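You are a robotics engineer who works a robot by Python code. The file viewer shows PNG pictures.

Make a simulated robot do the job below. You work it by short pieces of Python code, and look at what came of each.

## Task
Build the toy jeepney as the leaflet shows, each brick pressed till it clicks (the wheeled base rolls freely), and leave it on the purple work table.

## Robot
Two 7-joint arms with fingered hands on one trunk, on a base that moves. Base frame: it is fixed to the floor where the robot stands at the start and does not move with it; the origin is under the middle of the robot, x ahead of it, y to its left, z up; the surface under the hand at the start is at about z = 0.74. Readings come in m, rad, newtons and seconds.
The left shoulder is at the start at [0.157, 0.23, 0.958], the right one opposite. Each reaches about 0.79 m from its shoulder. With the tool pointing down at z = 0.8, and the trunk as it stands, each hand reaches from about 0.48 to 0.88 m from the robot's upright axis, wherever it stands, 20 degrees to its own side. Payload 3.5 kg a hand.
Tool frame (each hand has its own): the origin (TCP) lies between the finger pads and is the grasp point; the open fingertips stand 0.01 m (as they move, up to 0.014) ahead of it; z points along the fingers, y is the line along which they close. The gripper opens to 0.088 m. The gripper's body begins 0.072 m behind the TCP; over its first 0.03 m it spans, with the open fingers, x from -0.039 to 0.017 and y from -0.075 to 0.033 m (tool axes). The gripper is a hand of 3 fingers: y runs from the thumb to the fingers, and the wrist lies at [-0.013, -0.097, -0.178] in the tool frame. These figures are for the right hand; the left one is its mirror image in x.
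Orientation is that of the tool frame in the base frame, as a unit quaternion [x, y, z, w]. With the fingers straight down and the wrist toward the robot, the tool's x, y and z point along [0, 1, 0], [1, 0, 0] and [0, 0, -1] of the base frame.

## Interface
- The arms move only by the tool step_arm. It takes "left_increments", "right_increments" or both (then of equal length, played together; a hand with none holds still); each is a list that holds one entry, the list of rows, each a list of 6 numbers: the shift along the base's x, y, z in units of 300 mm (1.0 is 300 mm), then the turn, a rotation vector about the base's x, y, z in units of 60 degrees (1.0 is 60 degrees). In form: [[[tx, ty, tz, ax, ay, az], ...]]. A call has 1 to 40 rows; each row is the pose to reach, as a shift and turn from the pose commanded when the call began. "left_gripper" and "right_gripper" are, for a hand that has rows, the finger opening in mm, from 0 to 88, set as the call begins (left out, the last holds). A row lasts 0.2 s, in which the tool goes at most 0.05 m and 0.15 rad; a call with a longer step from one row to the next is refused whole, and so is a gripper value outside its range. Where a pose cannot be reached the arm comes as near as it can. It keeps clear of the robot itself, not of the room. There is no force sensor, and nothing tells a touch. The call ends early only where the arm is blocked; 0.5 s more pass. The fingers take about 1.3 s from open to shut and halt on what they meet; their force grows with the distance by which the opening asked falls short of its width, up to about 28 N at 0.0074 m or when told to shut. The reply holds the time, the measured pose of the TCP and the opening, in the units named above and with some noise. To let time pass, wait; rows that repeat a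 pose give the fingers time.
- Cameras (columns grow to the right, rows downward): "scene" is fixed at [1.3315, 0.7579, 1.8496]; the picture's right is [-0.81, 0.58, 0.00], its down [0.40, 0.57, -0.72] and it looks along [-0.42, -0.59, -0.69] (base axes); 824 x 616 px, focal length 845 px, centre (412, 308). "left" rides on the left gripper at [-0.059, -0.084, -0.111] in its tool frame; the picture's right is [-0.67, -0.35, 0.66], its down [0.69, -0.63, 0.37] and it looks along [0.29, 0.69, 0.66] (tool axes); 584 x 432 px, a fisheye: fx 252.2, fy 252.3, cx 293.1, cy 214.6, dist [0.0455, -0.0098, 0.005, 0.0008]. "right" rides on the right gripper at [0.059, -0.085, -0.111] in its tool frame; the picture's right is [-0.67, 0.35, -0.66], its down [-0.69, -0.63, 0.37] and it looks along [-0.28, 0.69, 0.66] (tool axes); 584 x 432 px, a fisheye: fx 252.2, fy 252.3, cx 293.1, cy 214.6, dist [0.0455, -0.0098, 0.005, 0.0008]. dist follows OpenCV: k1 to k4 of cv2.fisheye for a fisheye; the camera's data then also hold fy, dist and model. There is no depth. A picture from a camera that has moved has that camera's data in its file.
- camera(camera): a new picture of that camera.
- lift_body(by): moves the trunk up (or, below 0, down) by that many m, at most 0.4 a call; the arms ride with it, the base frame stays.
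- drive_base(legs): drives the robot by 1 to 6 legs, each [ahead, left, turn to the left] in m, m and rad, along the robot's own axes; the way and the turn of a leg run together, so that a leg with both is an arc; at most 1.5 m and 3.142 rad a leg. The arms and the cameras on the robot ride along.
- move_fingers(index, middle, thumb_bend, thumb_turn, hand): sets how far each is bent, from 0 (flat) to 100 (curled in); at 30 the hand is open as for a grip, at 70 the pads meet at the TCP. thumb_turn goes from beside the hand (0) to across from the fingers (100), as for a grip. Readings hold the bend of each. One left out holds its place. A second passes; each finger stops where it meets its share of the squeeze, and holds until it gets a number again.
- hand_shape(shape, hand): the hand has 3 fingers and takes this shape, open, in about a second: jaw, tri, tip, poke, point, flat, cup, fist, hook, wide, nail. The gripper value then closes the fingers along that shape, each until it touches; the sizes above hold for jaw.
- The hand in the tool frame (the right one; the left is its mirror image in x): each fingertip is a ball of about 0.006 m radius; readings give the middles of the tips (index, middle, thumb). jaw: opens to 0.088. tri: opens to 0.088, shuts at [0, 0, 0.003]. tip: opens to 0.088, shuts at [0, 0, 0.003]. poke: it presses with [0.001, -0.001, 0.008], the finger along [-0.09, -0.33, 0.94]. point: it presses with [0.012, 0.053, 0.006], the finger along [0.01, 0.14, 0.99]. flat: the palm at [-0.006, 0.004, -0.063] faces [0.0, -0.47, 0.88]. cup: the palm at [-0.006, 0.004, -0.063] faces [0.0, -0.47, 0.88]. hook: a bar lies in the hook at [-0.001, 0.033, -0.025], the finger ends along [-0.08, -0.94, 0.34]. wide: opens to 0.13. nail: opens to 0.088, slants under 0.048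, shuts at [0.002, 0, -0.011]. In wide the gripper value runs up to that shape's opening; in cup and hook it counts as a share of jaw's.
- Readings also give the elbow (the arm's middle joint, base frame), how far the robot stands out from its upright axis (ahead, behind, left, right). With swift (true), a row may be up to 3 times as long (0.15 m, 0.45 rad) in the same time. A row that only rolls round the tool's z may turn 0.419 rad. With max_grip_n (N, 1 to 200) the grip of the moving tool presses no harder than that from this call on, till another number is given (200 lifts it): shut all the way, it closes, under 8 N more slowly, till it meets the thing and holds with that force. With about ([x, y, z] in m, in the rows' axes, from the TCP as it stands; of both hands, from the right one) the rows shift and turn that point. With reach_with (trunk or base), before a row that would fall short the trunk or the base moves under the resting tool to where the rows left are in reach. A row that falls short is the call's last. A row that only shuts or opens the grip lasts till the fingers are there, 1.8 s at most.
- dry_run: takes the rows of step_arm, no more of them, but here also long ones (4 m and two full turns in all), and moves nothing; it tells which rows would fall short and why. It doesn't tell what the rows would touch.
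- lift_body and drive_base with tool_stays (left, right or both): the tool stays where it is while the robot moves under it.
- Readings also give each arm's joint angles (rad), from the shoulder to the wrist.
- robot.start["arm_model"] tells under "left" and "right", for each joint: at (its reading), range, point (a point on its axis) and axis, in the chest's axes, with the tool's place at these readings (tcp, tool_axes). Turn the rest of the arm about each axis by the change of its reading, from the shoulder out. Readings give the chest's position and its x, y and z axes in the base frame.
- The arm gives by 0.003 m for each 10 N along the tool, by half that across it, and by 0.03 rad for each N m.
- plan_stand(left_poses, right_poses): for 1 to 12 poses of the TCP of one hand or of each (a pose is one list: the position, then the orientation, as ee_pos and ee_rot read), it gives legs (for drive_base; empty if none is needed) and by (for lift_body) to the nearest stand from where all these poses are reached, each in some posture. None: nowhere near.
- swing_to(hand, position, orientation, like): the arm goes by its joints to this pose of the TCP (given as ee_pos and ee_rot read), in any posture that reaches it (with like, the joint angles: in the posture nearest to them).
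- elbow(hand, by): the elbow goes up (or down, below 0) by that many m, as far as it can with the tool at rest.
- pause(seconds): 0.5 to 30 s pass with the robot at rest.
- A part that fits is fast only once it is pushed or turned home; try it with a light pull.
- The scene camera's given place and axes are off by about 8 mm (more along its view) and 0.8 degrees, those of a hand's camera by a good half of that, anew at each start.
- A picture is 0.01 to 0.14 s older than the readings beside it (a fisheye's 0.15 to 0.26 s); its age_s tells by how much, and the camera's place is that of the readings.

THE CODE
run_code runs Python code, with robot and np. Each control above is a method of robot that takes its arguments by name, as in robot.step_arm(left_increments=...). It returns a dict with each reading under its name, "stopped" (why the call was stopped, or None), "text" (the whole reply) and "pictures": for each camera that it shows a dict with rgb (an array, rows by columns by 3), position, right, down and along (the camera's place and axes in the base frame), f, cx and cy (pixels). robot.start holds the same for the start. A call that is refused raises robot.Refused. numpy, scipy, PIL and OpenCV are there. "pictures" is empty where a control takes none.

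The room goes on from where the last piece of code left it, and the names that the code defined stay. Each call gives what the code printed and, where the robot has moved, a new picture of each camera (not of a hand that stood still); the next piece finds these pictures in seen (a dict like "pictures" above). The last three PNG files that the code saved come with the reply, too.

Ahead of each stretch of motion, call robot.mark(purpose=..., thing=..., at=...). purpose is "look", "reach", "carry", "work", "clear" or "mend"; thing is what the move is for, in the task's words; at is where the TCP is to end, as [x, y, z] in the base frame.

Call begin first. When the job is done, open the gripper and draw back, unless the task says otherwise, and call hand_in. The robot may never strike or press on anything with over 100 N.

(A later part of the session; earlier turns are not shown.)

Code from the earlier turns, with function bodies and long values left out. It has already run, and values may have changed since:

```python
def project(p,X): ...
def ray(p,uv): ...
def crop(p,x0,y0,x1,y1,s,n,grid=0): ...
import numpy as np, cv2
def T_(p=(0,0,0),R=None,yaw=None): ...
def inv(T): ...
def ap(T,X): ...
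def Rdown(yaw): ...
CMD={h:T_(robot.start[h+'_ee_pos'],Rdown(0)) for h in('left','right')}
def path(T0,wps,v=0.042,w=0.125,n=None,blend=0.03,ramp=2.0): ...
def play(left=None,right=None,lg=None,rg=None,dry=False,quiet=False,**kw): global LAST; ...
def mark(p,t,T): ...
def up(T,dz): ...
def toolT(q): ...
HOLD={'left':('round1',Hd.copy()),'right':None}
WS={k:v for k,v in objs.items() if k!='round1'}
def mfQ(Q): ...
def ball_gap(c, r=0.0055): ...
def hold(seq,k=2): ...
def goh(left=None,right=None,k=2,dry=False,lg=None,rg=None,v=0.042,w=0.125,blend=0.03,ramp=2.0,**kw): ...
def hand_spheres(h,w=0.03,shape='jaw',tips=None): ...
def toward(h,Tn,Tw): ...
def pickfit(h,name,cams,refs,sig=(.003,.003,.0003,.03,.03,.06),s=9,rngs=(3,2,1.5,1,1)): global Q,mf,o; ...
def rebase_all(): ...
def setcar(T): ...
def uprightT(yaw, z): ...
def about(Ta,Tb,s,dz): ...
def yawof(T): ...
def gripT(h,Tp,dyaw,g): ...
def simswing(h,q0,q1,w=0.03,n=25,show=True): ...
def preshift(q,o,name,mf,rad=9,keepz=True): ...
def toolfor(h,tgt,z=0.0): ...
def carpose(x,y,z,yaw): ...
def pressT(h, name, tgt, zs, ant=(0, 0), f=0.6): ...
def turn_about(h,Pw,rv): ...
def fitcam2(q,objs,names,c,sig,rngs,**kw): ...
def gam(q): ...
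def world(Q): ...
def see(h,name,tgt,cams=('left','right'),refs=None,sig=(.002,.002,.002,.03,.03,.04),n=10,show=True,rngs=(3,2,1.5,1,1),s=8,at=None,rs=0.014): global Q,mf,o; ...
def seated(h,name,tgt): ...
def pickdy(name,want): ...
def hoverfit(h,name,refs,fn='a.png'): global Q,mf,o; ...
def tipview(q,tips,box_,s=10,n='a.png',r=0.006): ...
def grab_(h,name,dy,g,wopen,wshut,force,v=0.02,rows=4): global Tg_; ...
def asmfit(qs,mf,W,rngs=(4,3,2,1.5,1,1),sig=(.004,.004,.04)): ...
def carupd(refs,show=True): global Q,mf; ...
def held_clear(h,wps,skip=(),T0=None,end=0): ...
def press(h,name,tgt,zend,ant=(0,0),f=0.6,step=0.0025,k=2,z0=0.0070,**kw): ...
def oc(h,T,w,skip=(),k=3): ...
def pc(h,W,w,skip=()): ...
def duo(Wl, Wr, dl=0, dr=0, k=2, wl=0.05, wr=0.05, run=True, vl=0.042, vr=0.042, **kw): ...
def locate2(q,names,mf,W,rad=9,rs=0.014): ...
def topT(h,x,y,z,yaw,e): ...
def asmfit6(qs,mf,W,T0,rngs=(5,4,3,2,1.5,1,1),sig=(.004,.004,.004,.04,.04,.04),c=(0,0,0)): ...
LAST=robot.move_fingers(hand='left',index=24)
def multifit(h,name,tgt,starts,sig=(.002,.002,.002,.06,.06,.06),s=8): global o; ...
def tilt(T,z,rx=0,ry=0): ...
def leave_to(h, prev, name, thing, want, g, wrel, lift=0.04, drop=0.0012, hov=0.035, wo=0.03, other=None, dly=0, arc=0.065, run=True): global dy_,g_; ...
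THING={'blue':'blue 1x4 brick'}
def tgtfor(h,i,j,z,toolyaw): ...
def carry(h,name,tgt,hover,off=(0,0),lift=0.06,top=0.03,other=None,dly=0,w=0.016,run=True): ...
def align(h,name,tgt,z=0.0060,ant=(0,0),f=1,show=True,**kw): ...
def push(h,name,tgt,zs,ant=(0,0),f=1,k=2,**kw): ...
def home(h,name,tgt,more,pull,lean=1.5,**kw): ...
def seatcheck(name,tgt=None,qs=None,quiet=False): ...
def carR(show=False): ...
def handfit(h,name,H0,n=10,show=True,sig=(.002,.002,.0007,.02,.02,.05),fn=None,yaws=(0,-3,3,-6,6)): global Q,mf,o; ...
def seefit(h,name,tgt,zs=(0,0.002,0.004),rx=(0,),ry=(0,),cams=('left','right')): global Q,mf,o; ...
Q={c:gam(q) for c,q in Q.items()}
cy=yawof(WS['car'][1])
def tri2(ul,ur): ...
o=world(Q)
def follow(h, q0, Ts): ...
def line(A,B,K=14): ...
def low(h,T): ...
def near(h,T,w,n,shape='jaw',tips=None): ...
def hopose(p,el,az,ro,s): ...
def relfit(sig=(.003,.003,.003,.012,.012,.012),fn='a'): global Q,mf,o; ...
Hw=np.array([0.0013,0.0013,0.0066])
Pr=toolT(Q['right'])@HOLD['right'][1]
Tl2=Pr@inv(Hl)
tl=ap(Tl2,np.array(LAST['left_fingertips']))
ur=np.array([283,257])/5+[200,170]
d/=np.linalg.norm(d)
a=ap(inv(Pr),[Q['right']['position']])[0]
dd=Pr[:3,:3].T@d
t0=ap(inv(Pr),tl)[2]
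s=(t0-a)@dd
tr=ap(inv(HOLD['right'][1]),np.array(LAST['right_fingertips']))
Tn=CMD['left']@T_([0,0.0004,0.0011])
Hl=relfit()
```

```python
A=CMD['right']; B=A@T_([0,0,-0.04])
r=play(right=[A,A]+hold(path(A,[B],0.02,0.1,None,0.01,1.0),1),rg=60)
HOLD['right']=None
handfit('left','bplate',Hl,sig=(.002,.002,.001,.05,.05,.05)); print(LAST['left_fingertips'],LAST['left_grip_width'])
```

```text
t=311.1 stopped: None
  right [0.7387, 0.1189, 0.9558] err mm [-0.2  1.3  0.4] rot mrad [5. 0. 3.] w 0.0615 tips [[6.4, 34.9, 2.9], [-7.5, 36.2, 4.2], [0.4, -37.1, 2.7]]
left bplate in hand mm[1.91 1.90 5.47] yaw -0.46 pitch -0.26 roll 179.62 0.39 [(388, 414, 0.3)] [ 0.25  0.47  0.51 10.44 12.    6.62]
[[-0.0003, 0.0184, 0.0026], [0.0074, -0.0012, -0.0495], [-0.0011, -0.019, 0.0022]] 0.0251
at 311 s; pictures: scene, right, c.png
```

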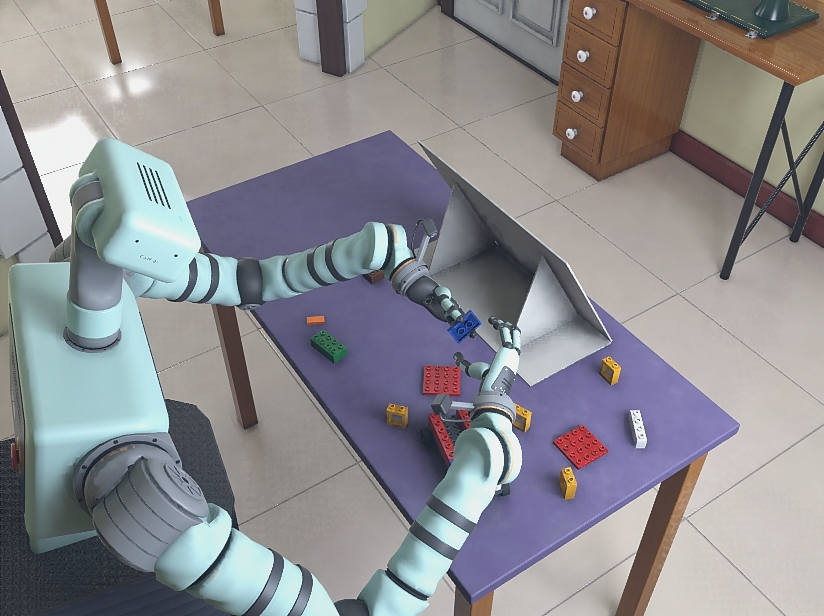

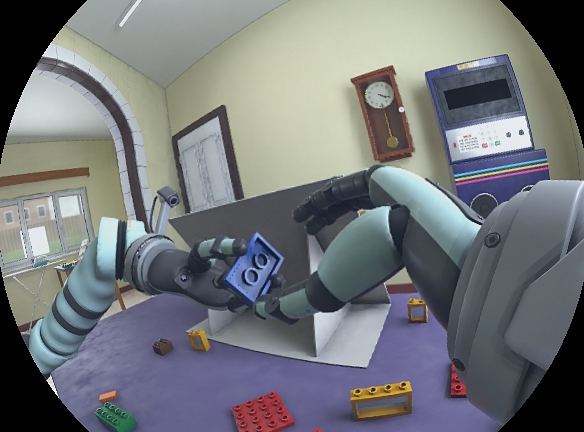

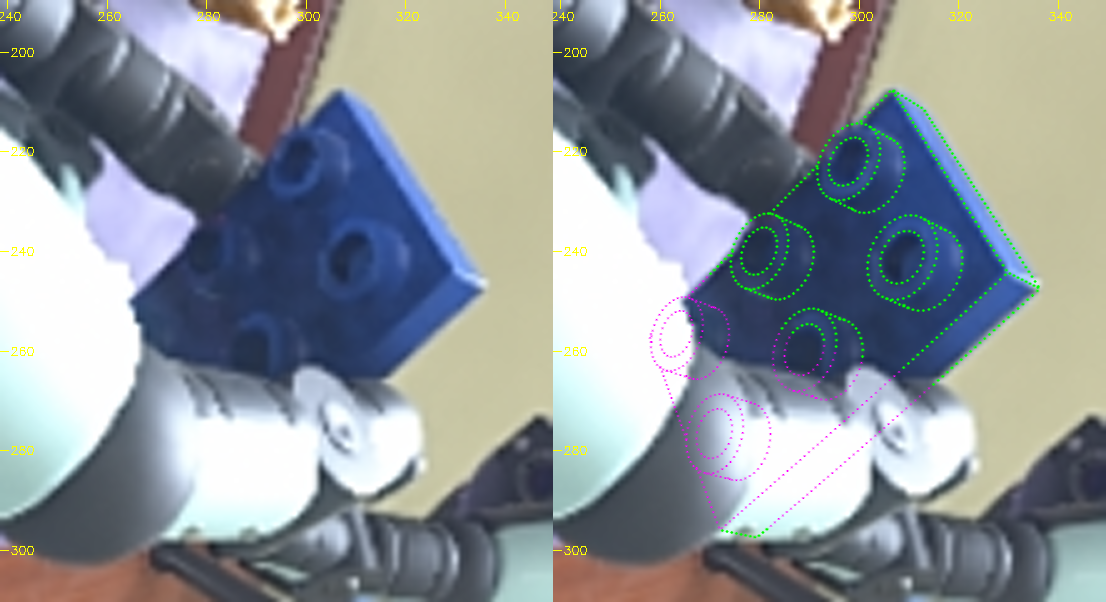

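```python
tgt=tgtfor('left',8,1.5,0.0192,cy+90); Tl=toolfor('left',tgt,0.012); Ro=carpose(0.143,0.04,0.045,250)
Wl=[up(Tl,0.07),Tl]; Wr=[up(Ro,0.06),Ro]
print(held_clear('left',Wl),pc('left',Wl,0.03),pc('right',Wr,0.06))
r=duo(Wl,Wr,dl=3,wl=0.03,wr=0.06,run=False)
if 'every row is in reach' in r['text']:
    mark('carry',THING['bplate'],toolfor('left',tgt)); r=duo(Wl,Wr,dl=3,wl=0.03,wr=0.06)
    print(r['left_grip_width']); see('left','bplate',tgt,sig=(.002,.002,.002,.06,.06,.04))
```

```text
[('grey', np.float64(7.4)), ('round2', np.float64(7.4)), ('slope2', np.float64(7.4)), ('blue', np.float64(7.4))] [('slope1', 23), ('round2', 23), ('grey', 23), ('red1', 82)] [('round2', 38), ('grey', 43), ('slope1', 49), ('r1', 103)]
rows 23 hand gap 12
every row is in reach
left fingertips at the last pose, as now bent (base frame): [[0.794, 0.228, 0.804], [0.811, 0.215, 0.856], [0.83, 0.217, 0.805]]
right fingertips at the last pose, as now bent (base frame): [[0.793, 0.279, 0.812], [0.779, 0.283, 0.811], [0.811, 0.349, 0.812]]
rows 23 hand gap 12
t=316.7 stopped: None
  left [0.8123, 0.2231, 0.8057] err mm [-0.6  2.3 -0.6] rot mrad [ 3. -0. -5.] w 0.025 tips [[-0.3, 18.4, 2.6], [7.4, -1.2, -49.5], [-1.6, -18.6, 2.6]]
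  right [0.7982, 0.314, 0.8142] err mm [ 0.  -0.5 -0.5] rot mrad [-4. -1.  3.] w 0.0615 tips [[6.4, 34.9, 2.9], [-7.5, 36.2, 4.2], [0.4, -37.1, 2.7]]
[1.798, -0.016, -1.218, 1.03, 1.269, -1.7, 1.874] [1.051, 0.916, -0.26, 1.3, 2.243, -2.0, -0.419]
0.025
left (2580, 0.28, 0.43) seen-cmd [-1.55  2.37 -1.75] [ 3.3  4.7 -2.7]
right (1125, 0.35, 0.28) seen-cmd [ 3.99  1.07 -1.66] [-2.9  3.5  1.9]
prior mm[-1.81 -2.21 10.25] yaw -0.15 pitch 0.10 roll -0.31
fit   mm[-2.56 -1.15 10.75] yaw -0.40 pitch 1.85 roll 0.54 [(411, 421, 0.43), (421, 442, 0.34)] [0.13 0.13 0.14 7.32 6.25 5.18]
in hand mm[1.15 0.84 4.97] yaw -0.22 pitch -2.01 roll -179.52
at 317 s; pictures: scene, right, left, a.png, b.png
```

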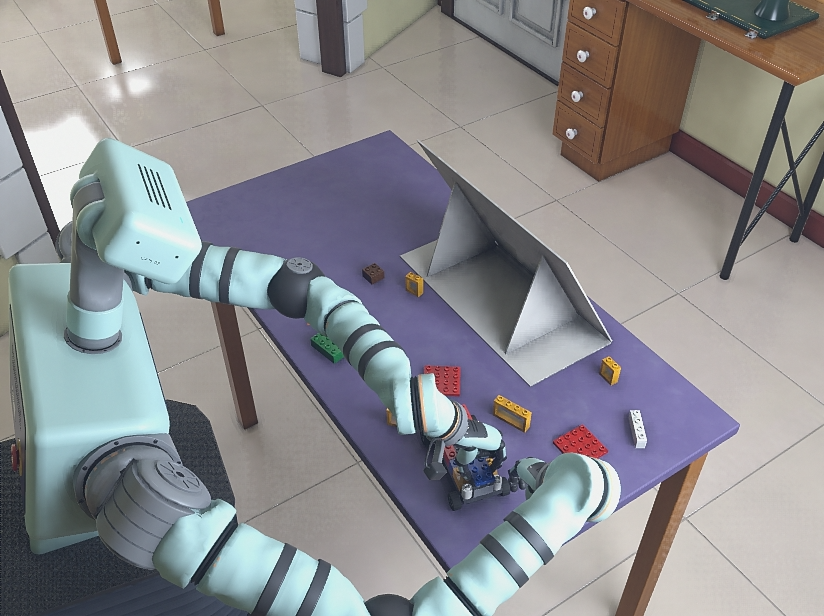

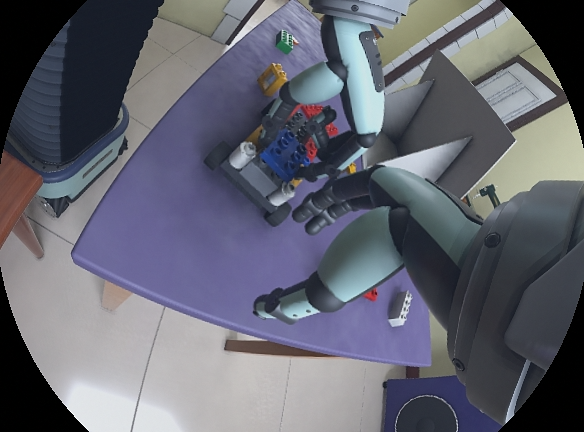

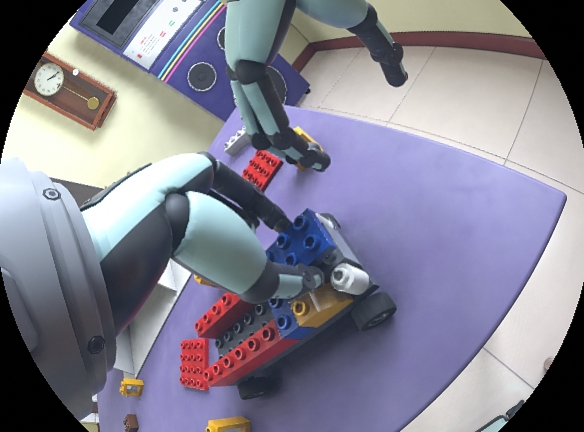

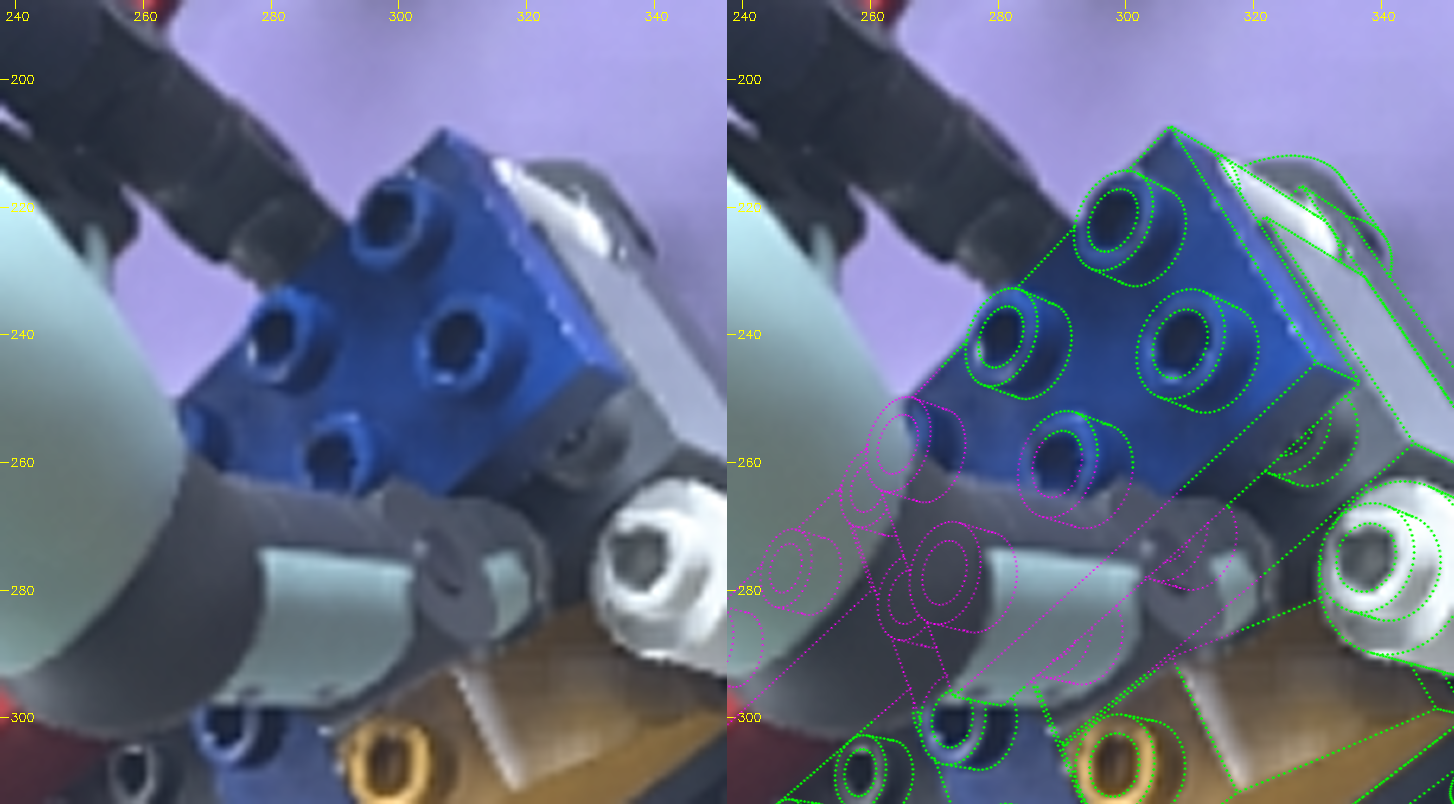

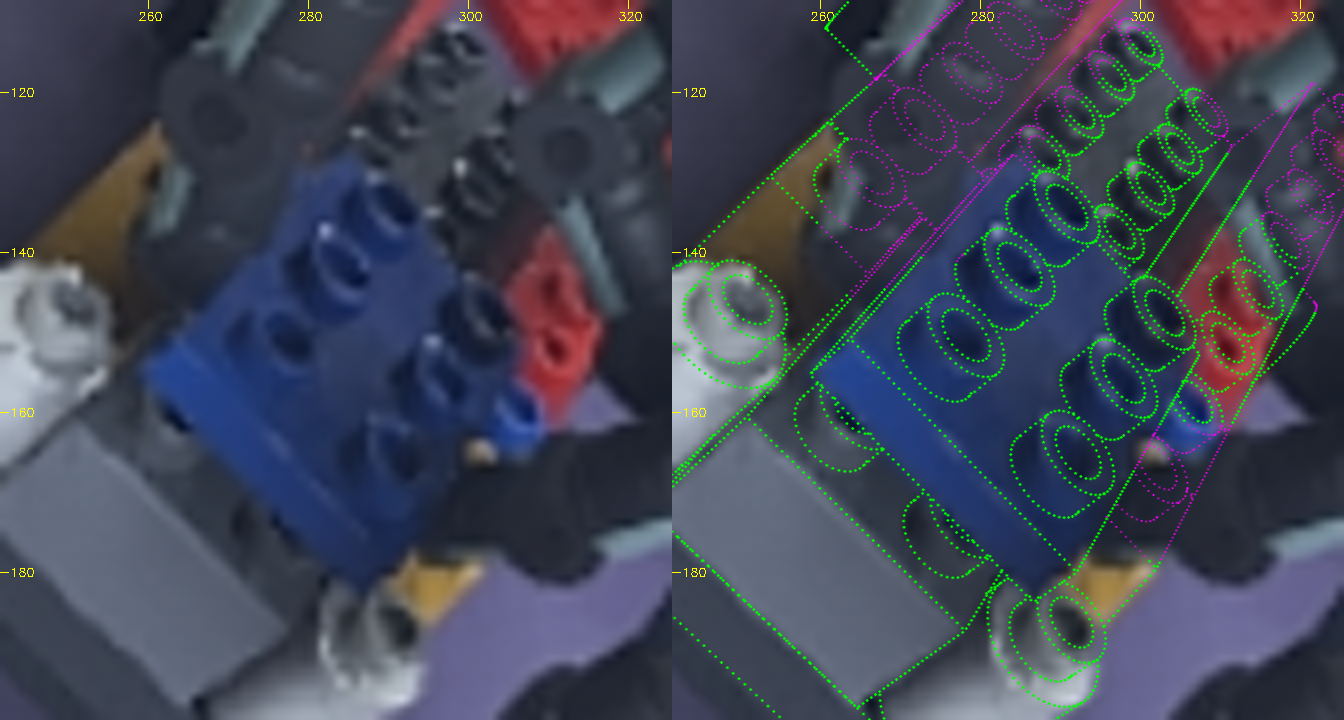

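```python
align('left','bplate',tgt,z=0.0072,ant=(-0.0007,0),f=0.8,sig=(.002,.002,.002,.04,.04,.04))
```

```text
left (2480, 0.27, 0.41) seen-cmd [-2.38  1.66 -0.97] [ 2.7  2.4 -0. ]
right (1088, 0.35, 0.28) seen-cmd [ 3.13  0.96 -2.43] [-3.3  4.1  5.4]
prior mm[0.22 -0.58 7.98] yaw 0.16 pitch 0.38 roll 0.24
fit   mm[0.24 -0.51 8.17] yaw 0.27 pitch -0.06 roll 0.18 [(412, 422, 0.39), (421, 441, 0.28)] [0.13 0.13 0.13 6.94 6.03 4.88]
in hand mm[1.18 0.78 4.78] yaw -0.32 pitch -1.57 roll -179.58
at 317 s; pictures: scene, left, a.png, b.png
```

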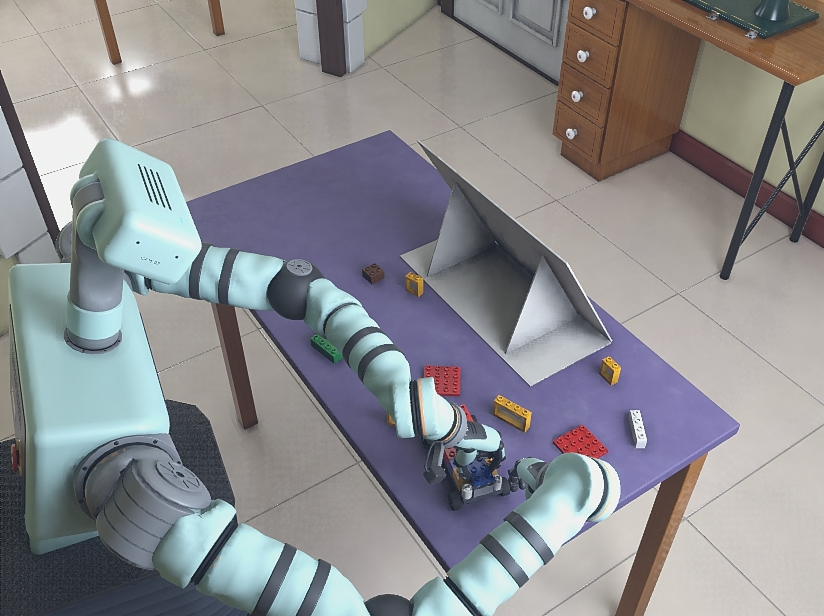

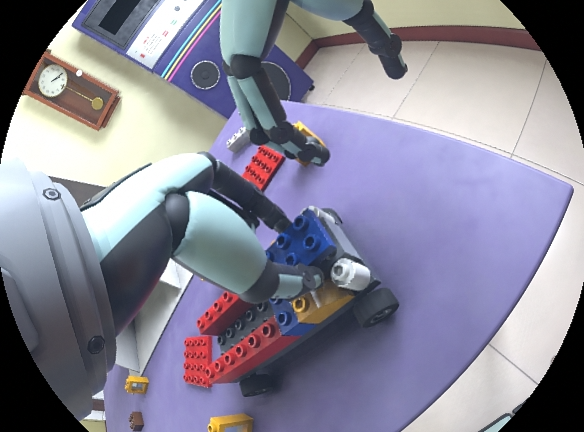

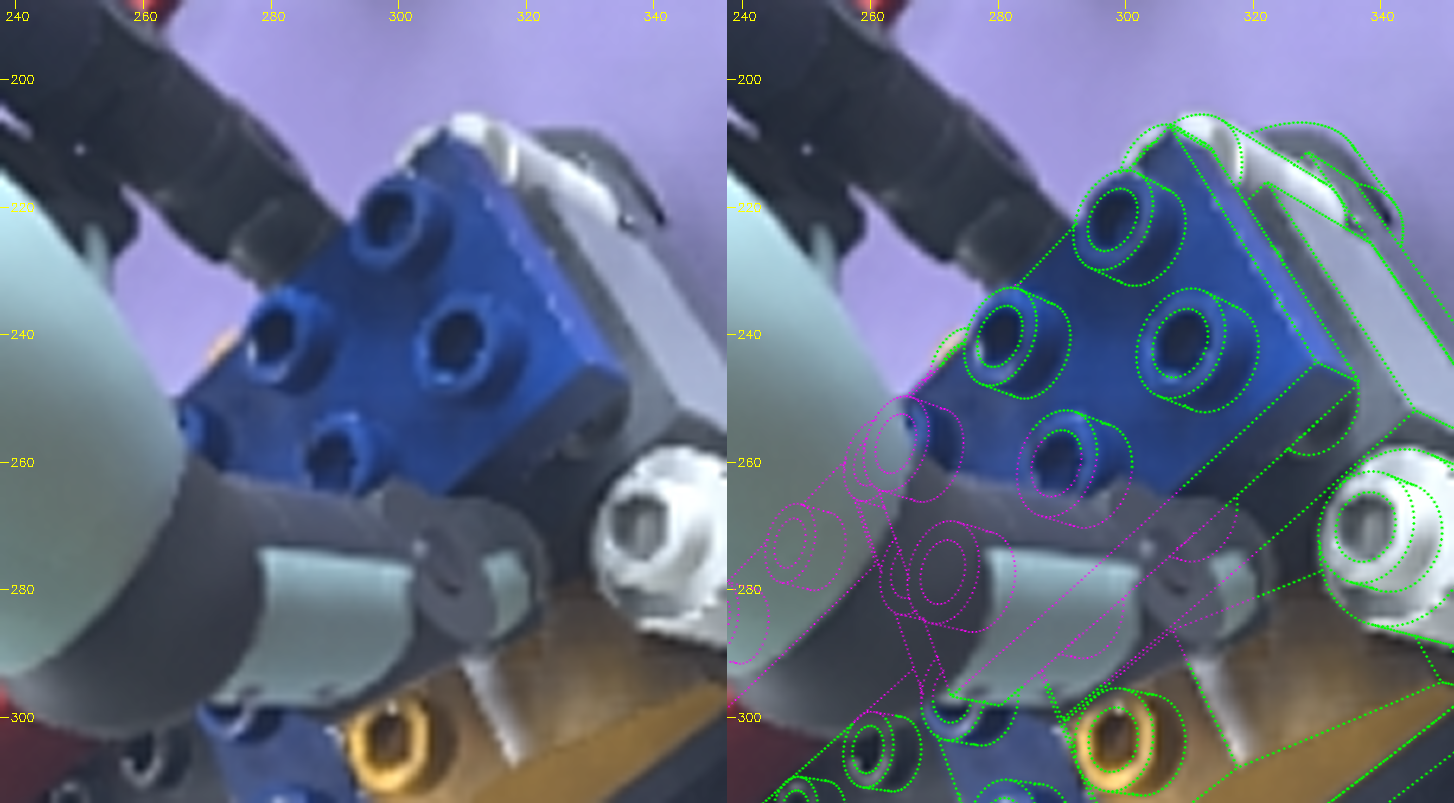

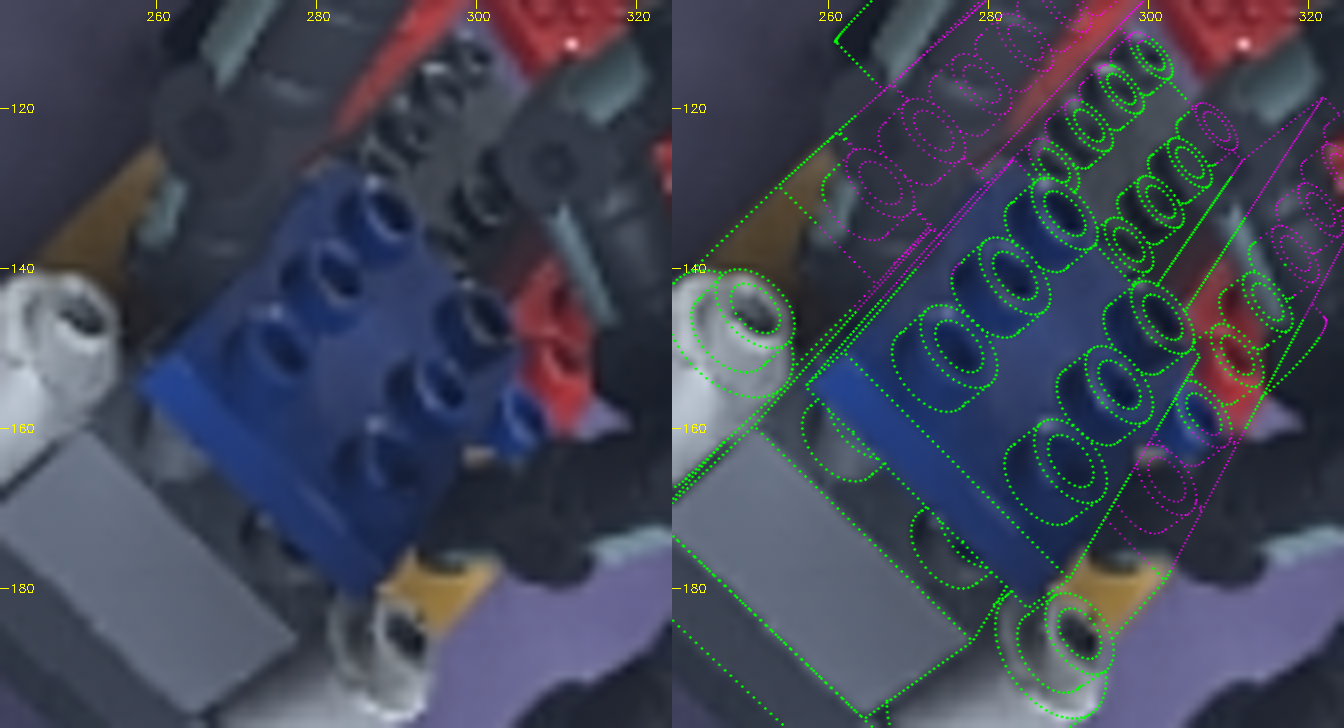

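```python
mark('work',THING['bplate'],toolfor('left',tgt))
r=push('left','bplate',tgt,[0.0062,0.0048,0.0032,0.0012,-0.0008],f=0.5,k=1)
seefit('left','bplate',tgt,zs=(0.001,0.003,0.0046))
```

```text
t=318.8 stopped: None
  left [0.8128, 0.2202, 0.7979] err mm [-1.3  1.3  4.1] rot mrad [6. 5. 3.] w 0.0247 tips [[0.1, 17.0, 3.2], [7.4, -1.2, -49.5], [0.5, -18.1, 1.3]]
left (2409, 0.3, 0.41) seen-cmd [-1.21  1.31  1.7 ] [3.6 7.2 0.7]
right (1035, 0.36, 0.26) seen-cmd [ 4.48  0.77 -1.62] [-4.   6.3  1.9]
fit   mm[-0.39 1.42 1.96] yaw 1.22 pitch 0.27 roll 2.17 0.25 [(303, 432, 0.47), (333, 435, 0.55)]
in hand mm[0.79 0.56 4.68] yaw -1.51 pitch -1.89 roll -177.19
at 319 s; pictures: scene, left, a.png, b.png
```

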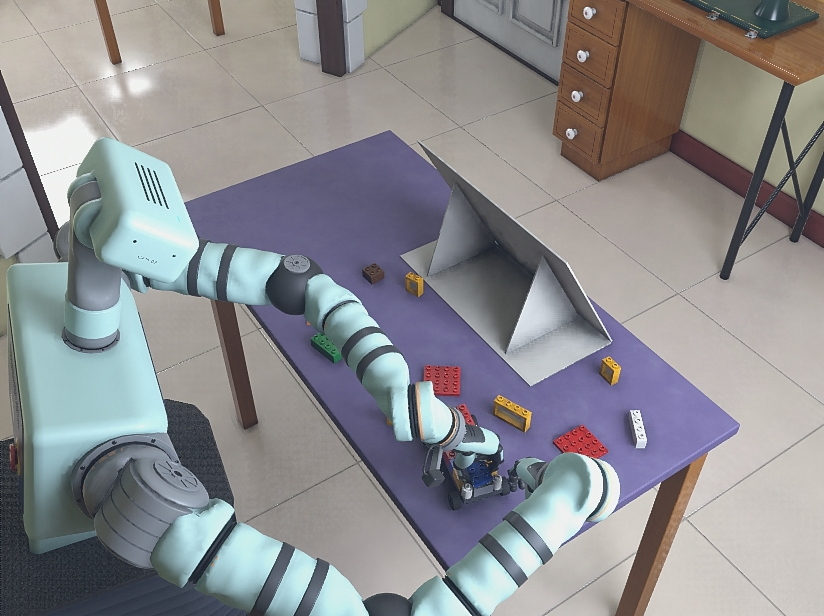

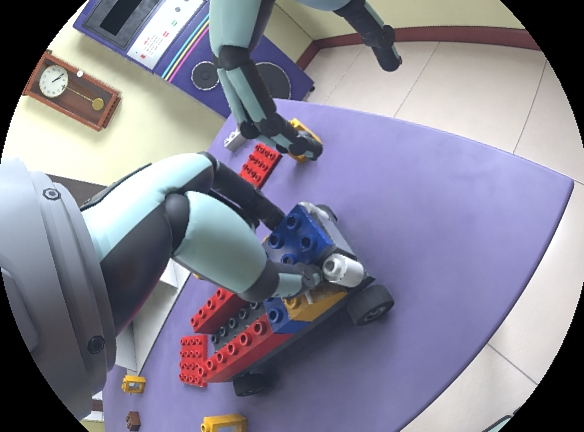

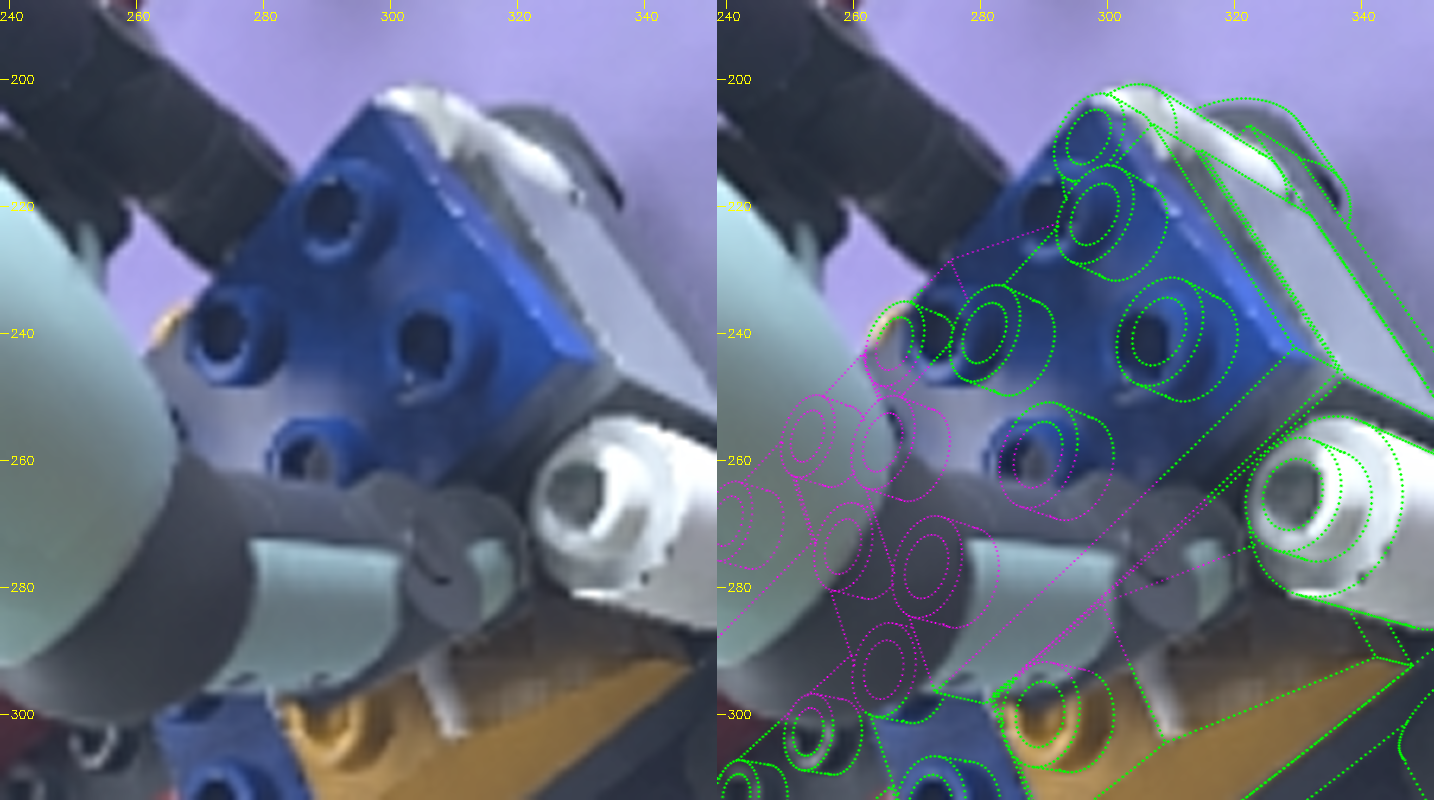

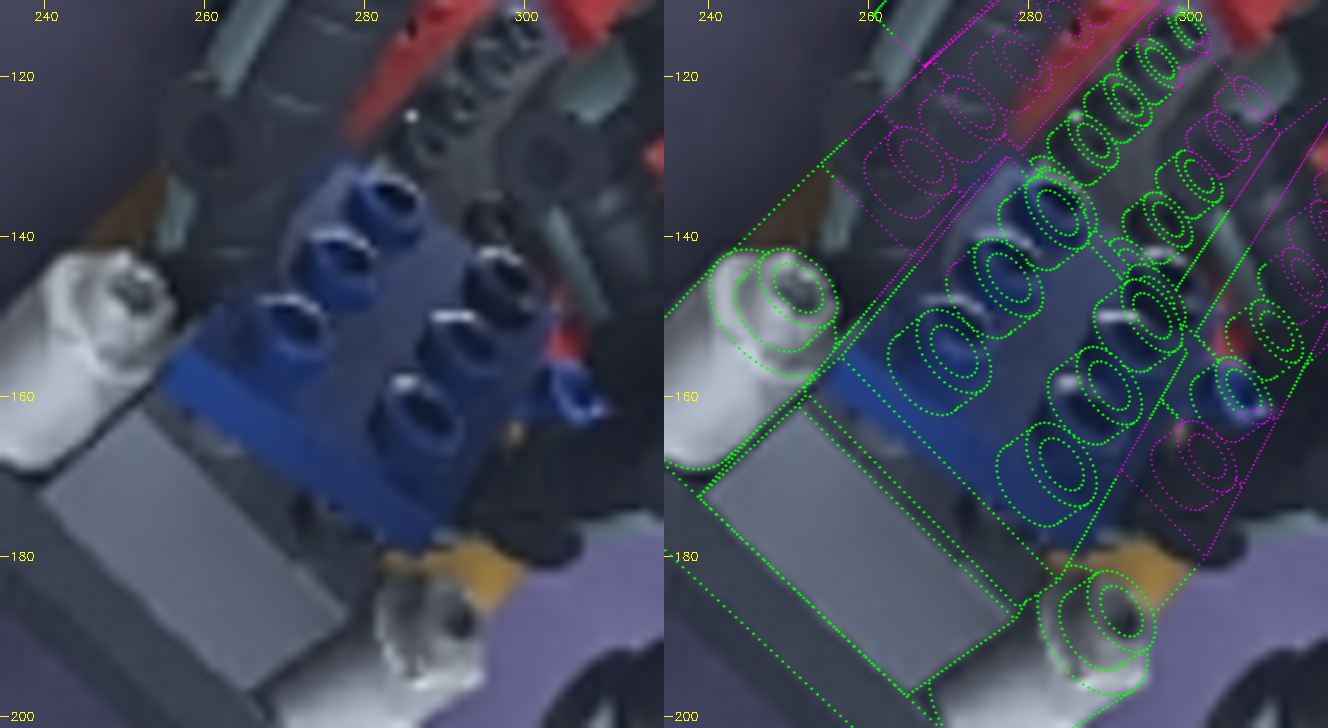

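```python
multifit('left','bplate',tgt,[tilt(tgt,z,a,b) for z in(0.003,0.005) for a in(-6,-11,-16) for b in(-3,0,3)])
tp=ap(toolT(Q['left']),np.array(LAST['left_fingertips'])); print('tips in plate frame',(ap(inv(o['bplate'][1]),tp)*1000).round(1)); print('tips in tgt',(ap(inv(tgt),tp)*1000).round(1))
print((ap(inv(tgt)@o['bplate'][1],[[x*.0238,y*.0158,0] for x in(-1,1) for y in(-1,1)])*1000).round(1))
```

```text
fit   mm[0.34 -0.14 5.96] yaw -0.05 pitch 2.70 roll -13.35 0.61 [(381, 416, 0.32), (406, 416, 0.34)]
in hand mm[1.64 2.16 0.72] yaw -0.26 pitch -4.33 roll 167.26
tips in plate frame [[ -1.4 -13.9  -5.8]
 [  2.   -7.9  50. ]
 [ -1.   19.9   3.8]]
tips in tgt [[ -1.2 -15.    3.6]
 [  4.7   3.7  56.3]
 [ -0.7  20.1   5.1]]
[[-23.3 -15.5  10.7]
 [-23.6  15.3   3.4]
 [ 24.3 -15.5   8.5]
 [ 24.   15.2   1.2]]
at 319 s; pictures: a.png, b.png
```

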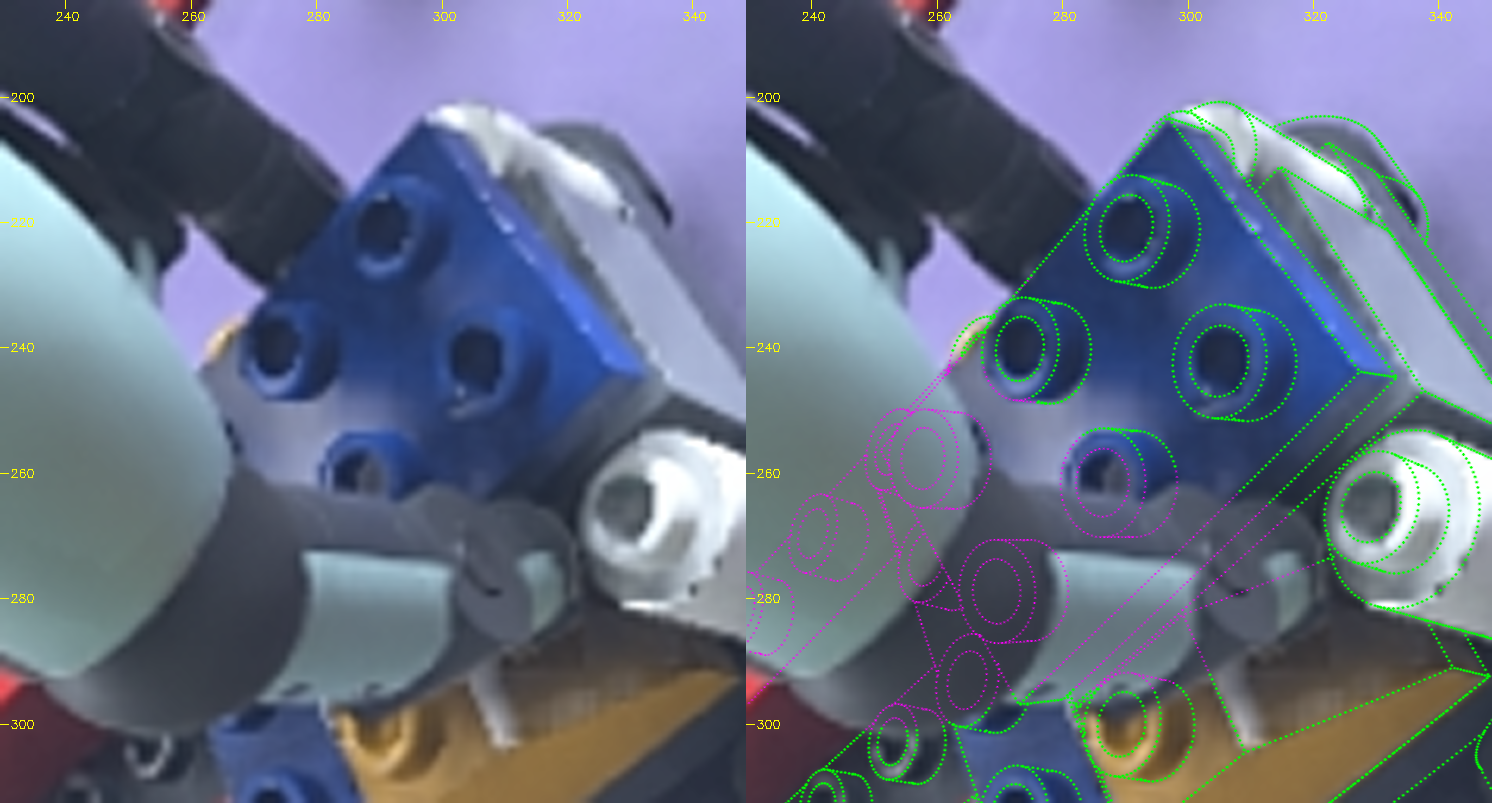

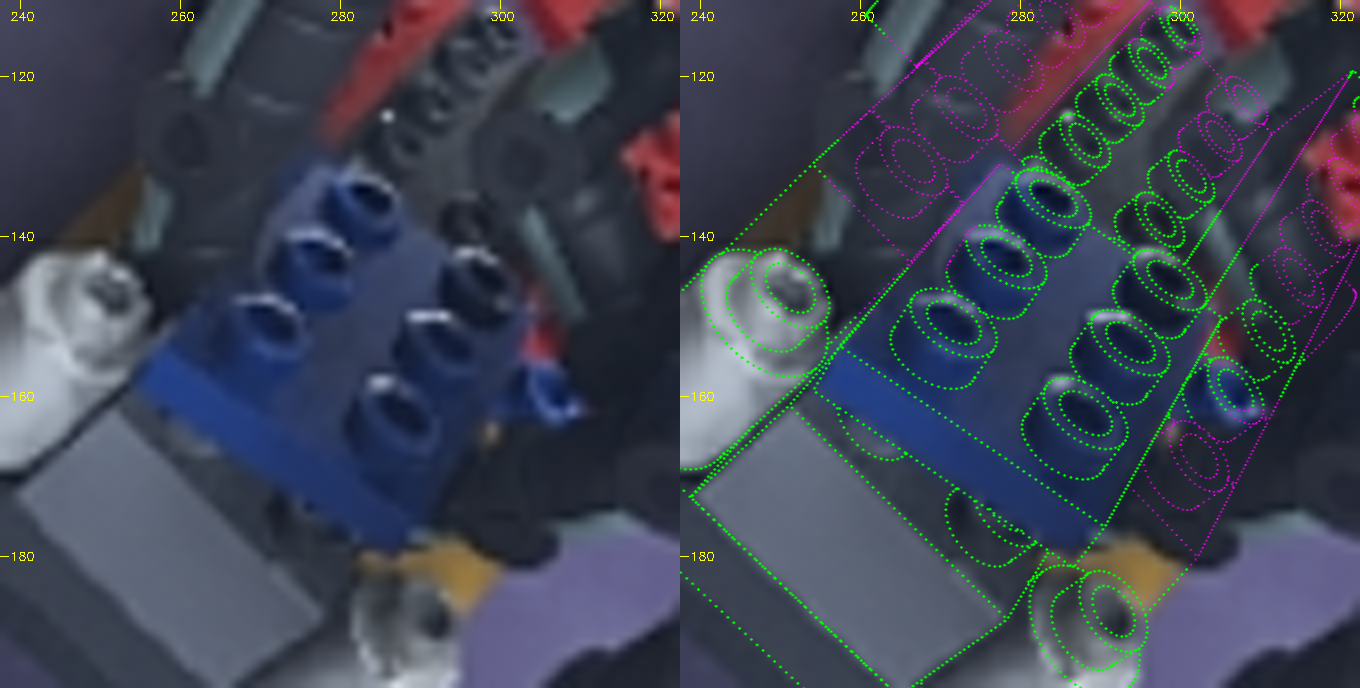

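```python
mark('mend',THING['bplate'],CMD['left'])
r=play(left=[CMD['left']]*3+[up(CMD['left'],0.001)],lg=44)
WS['bplate']=o['bplate']; HOLD['left']=None
seefit(None,'bplate',tgt,zs=(0.002,0.004),rx=(0,-4,-9),ry=(0,3))
print((ap(inv(tgt)@o['bplate'][1],[[x*.0238,y*.0158,0] for x in(-1,1) for y in(-1,1)])*1000).round(1))
```

```text
t=321.1 stopped: None
  left [0.8122, 0.2195, 0.7948] err mm [-1.9  0.6  0. ] rot mrad [ 1. -1.  1.] w 0.0469 tips [[0.5, 28.8, 2.8], [6.5, -4.0, -39.7], [0.3, -30.7, 2.8]]
left (2003, 0.3, 0.4) seen-cmd [-3.55  3.23 -2.13] [-0.9  2.9 20. ]
right (1216, 0.38, 0.27) seen-cmd [-0.05  3.79 -2.63] [-6.3  3.2 21.2]
fit   mm[0.33 -0.33 4.19] yaw 0.04 pitch -0.22 roll -13.76 0.63 [(443, 459, 0.28), (438, 456, 0.29)]
[[-23.5 -15.7   7.8]
 [-23.5  15.    0.3]
 [ 24.1 -15.7   8. ]
 [ 24.1  15.    0.5]]
at 321 s; pictures: scene, left, a.png, b.png
```

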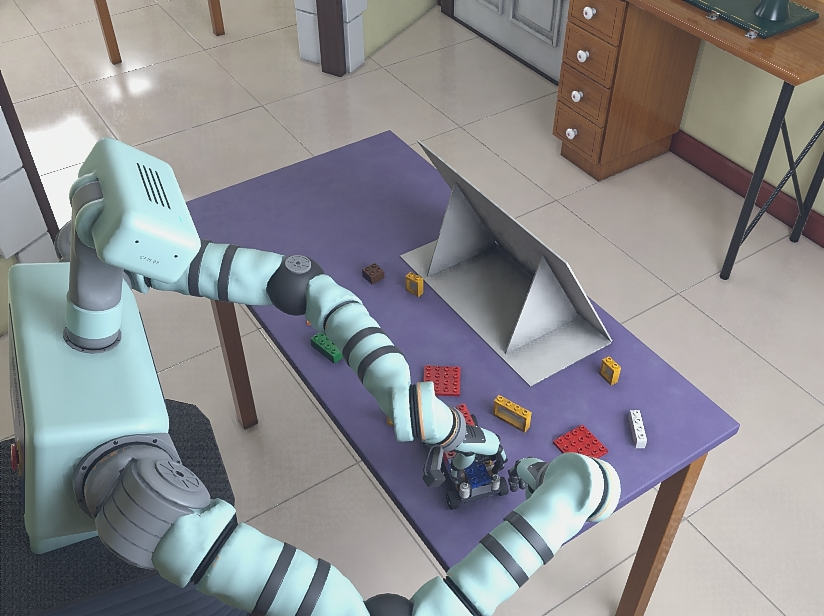

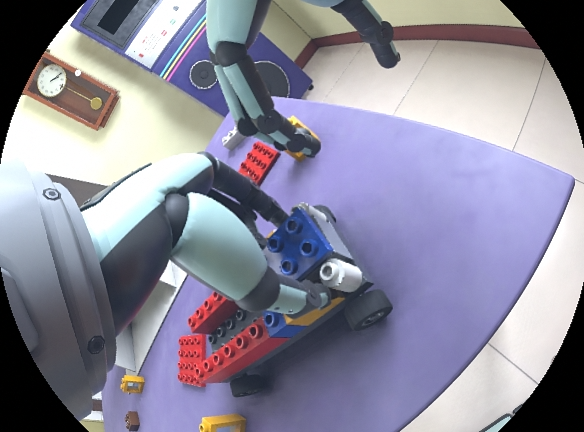

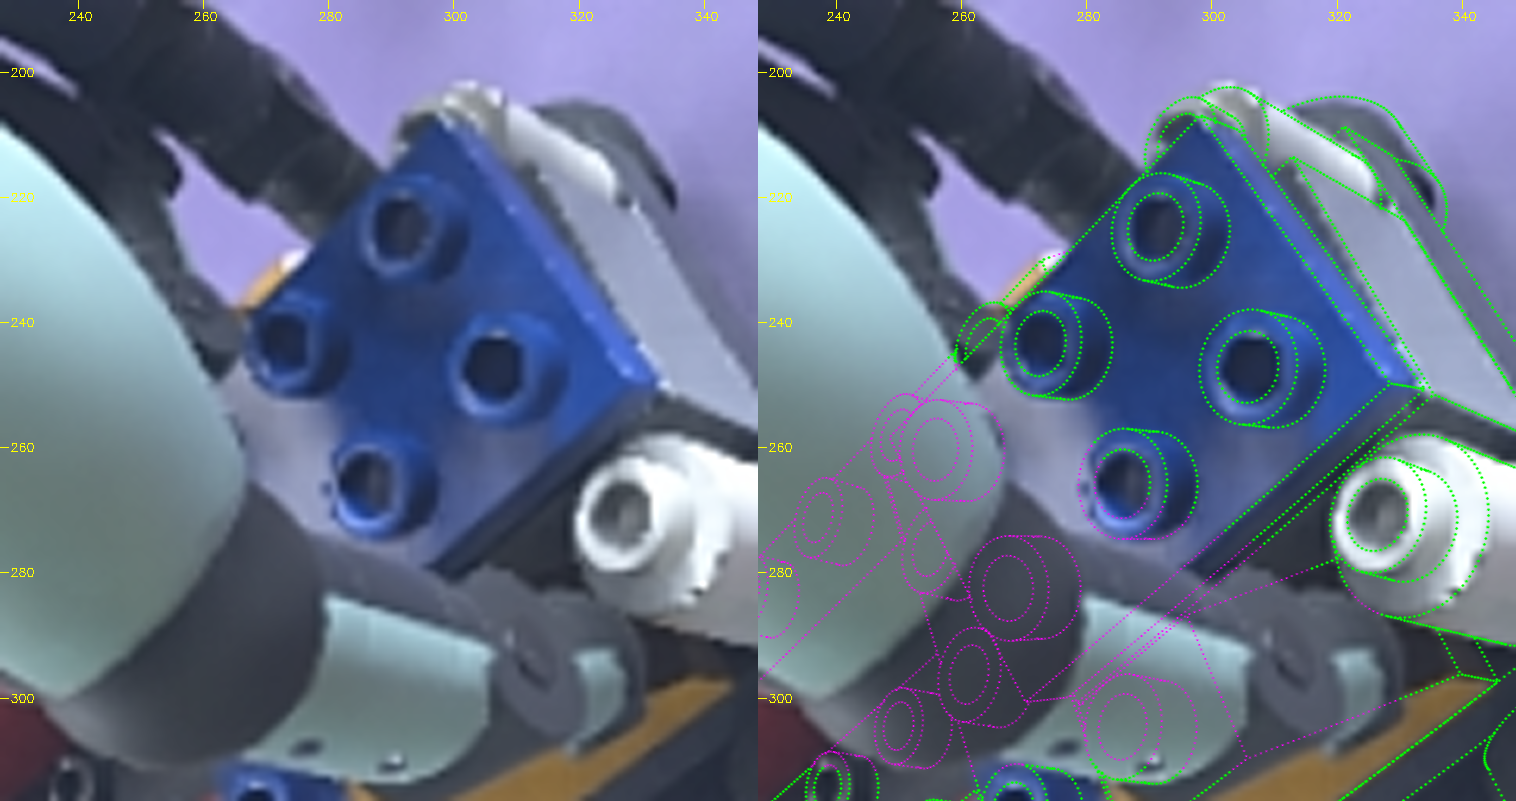

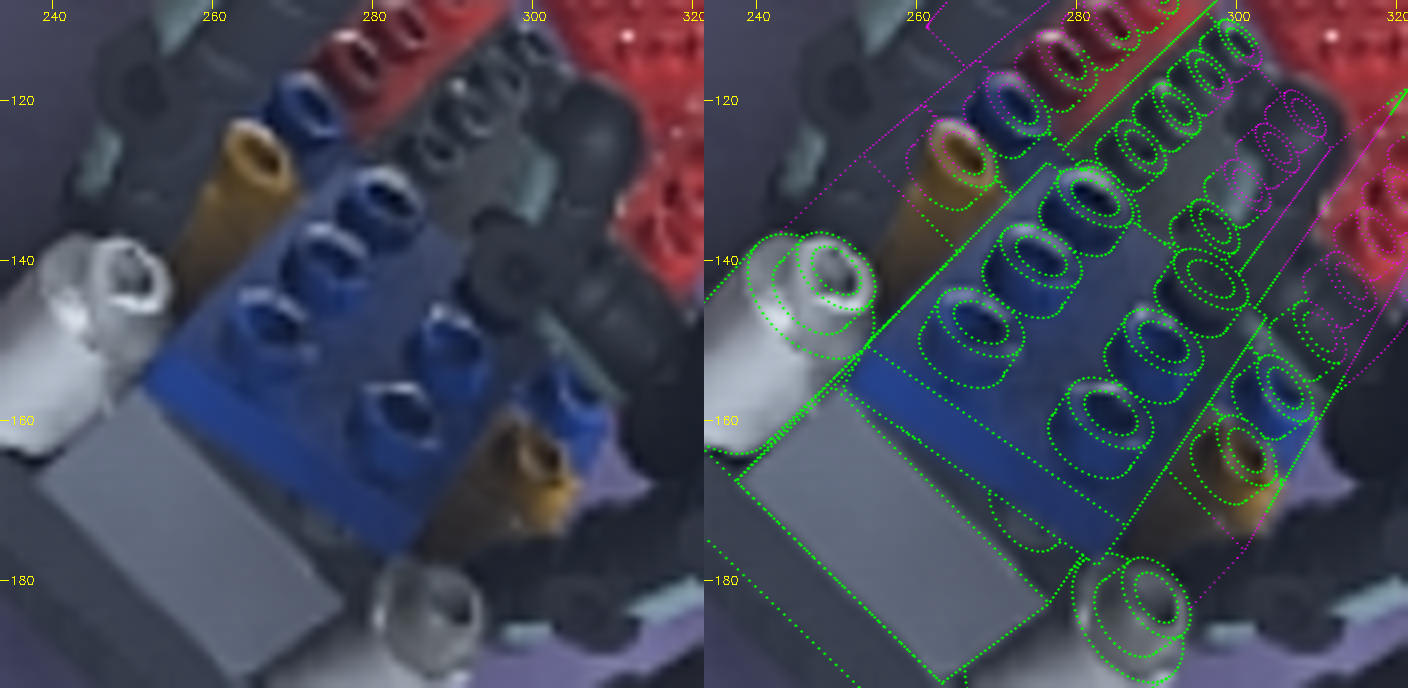

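```python
rel=inv(tgt)@o['bplate'][1]; relc=inv(WS['car'][1])@tgt; WS['bplate']=o['bplate']
carR(); cy=yawof(WS['car'][1]); tgt=WS['car'][1]@relc; WS['bplate']=('p23',tgt@rel)
see(None,'bplate',tgt,at=tgt@rel,show=False)
print((ap(inv(tgt)@o['bplate'][1],[[0,y*.008,0.011] for y in(-1,1)])*1000).round(1))
```

```text
right (821, 0.35, 0.2) seen-cmd [ 4.13  1.57 -0.92]
car moved mm[-2.95 -1.30 0.00] yaw -0.63 pitch 0.00 roll 0.00 [0.11 0.11 1.91]
mm[794.32 162.90 769.66] yaw 72.12 pitch 0.00 roll 0.00
left (2248, 0.3, 0.4) seen-cmd [-2.62 -0.15 -2.23] [-2.1  2.6  9.6]
right (1197, 0.35, 0.26) seen-cmd [ 1.92  0.48 -2.65] [-6.6  4.  11.8]
prior mm[0.33 -0.33 4.19] yaw 0.04 pitch -0.22 roll -13.76
fit   mm[0.30 -0.27 4.25] yaw 0.12 pitch -0.30 roll -13.94 [(447, 459, 0.28), (440, 456, 0.29)] [0.12 0.1  0.13 7.15 6.59 4.44]
[[ 0.2 -5.4 16.9]
 [ 0.2 10.1 13. ]]
at 321 s; pictures: none, as the robot has not moved
```

```python
Rt=Rdown(cy+90); Pt=T_(tgt[:3,3]-Rt@np.array([-0.0005,0.0004,0]),Rt); Pc=toward('left',toolT(Q['left']),Pt); Pc[:3,:3]=Rt
mark('work',THING['bplate'],up(Pt,0.019))
goh(left=[up(CMD['left'],0.014),up(Pc,0.033)],v=0.014,k=0,blend=0.01,quiet=True)
r=play(left=[up(Pc,z) for z in(0.033,0.032,0.030,0.027,0.024,0.021,0.018,0.015,0.012,0.009,0.008,0.008)],lg=6,max_grip_n=20)
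seefit(None,'bplate',tgt,zs=(0,0.001,0.003),rx=(0,-6))
print((ap(inv(tgt)@o['bplate'][1],[[x*.0238,y*.0158,0] for x in(-1,1) for y in(-1,1)])*1000).round(1))
tp=ap(toolT(Q['left']),np.array(LAST['left_fingertips'])); print('tips in tgt',(ap(inv(tgt),tp)*1000).round(1))
```

```text
t=326.0 stopped: None
  left [0.8111, 0.2175, 0.8087] err mm [-3.3  1.8  9.6] rot mrad [ 6. 12.  1.] w 0.0064 tips [[-0.8, 8.2, 3.3], [7.0, -3.6, -40.5], [0.1, -4.2, 1.6]]
left (2899, 0.31, 0.43) seen-cmd [-7.09 -1.83  8.03] [ 4.6 16.6 22.9]
right (1228, 0.34, 0.3) seen-cmd [-0.94 -2.38 -1.18] [-1.8  7.4 21.5]
fit   mm[0.14 0.10 -0.18] yaw -0.19 pitch 0.19 roll 0.49 0.68 [(514, 536, 0.33), (341, 360, 0.33)]
[[-23.7 -15.6  -0.2]
 [-23.6  16.    0. ]
 [ 23.9 -15.8  -0.4]
 [ 24.   15.8  -0.1]]
tips in tgt [[  2.9 -11.6  15.1]
 [ 10.4   1.1  58.7]
 [  3.5   0.8  16.6]]
at 326 s; pictures: scene, left, a.png, b.png
```

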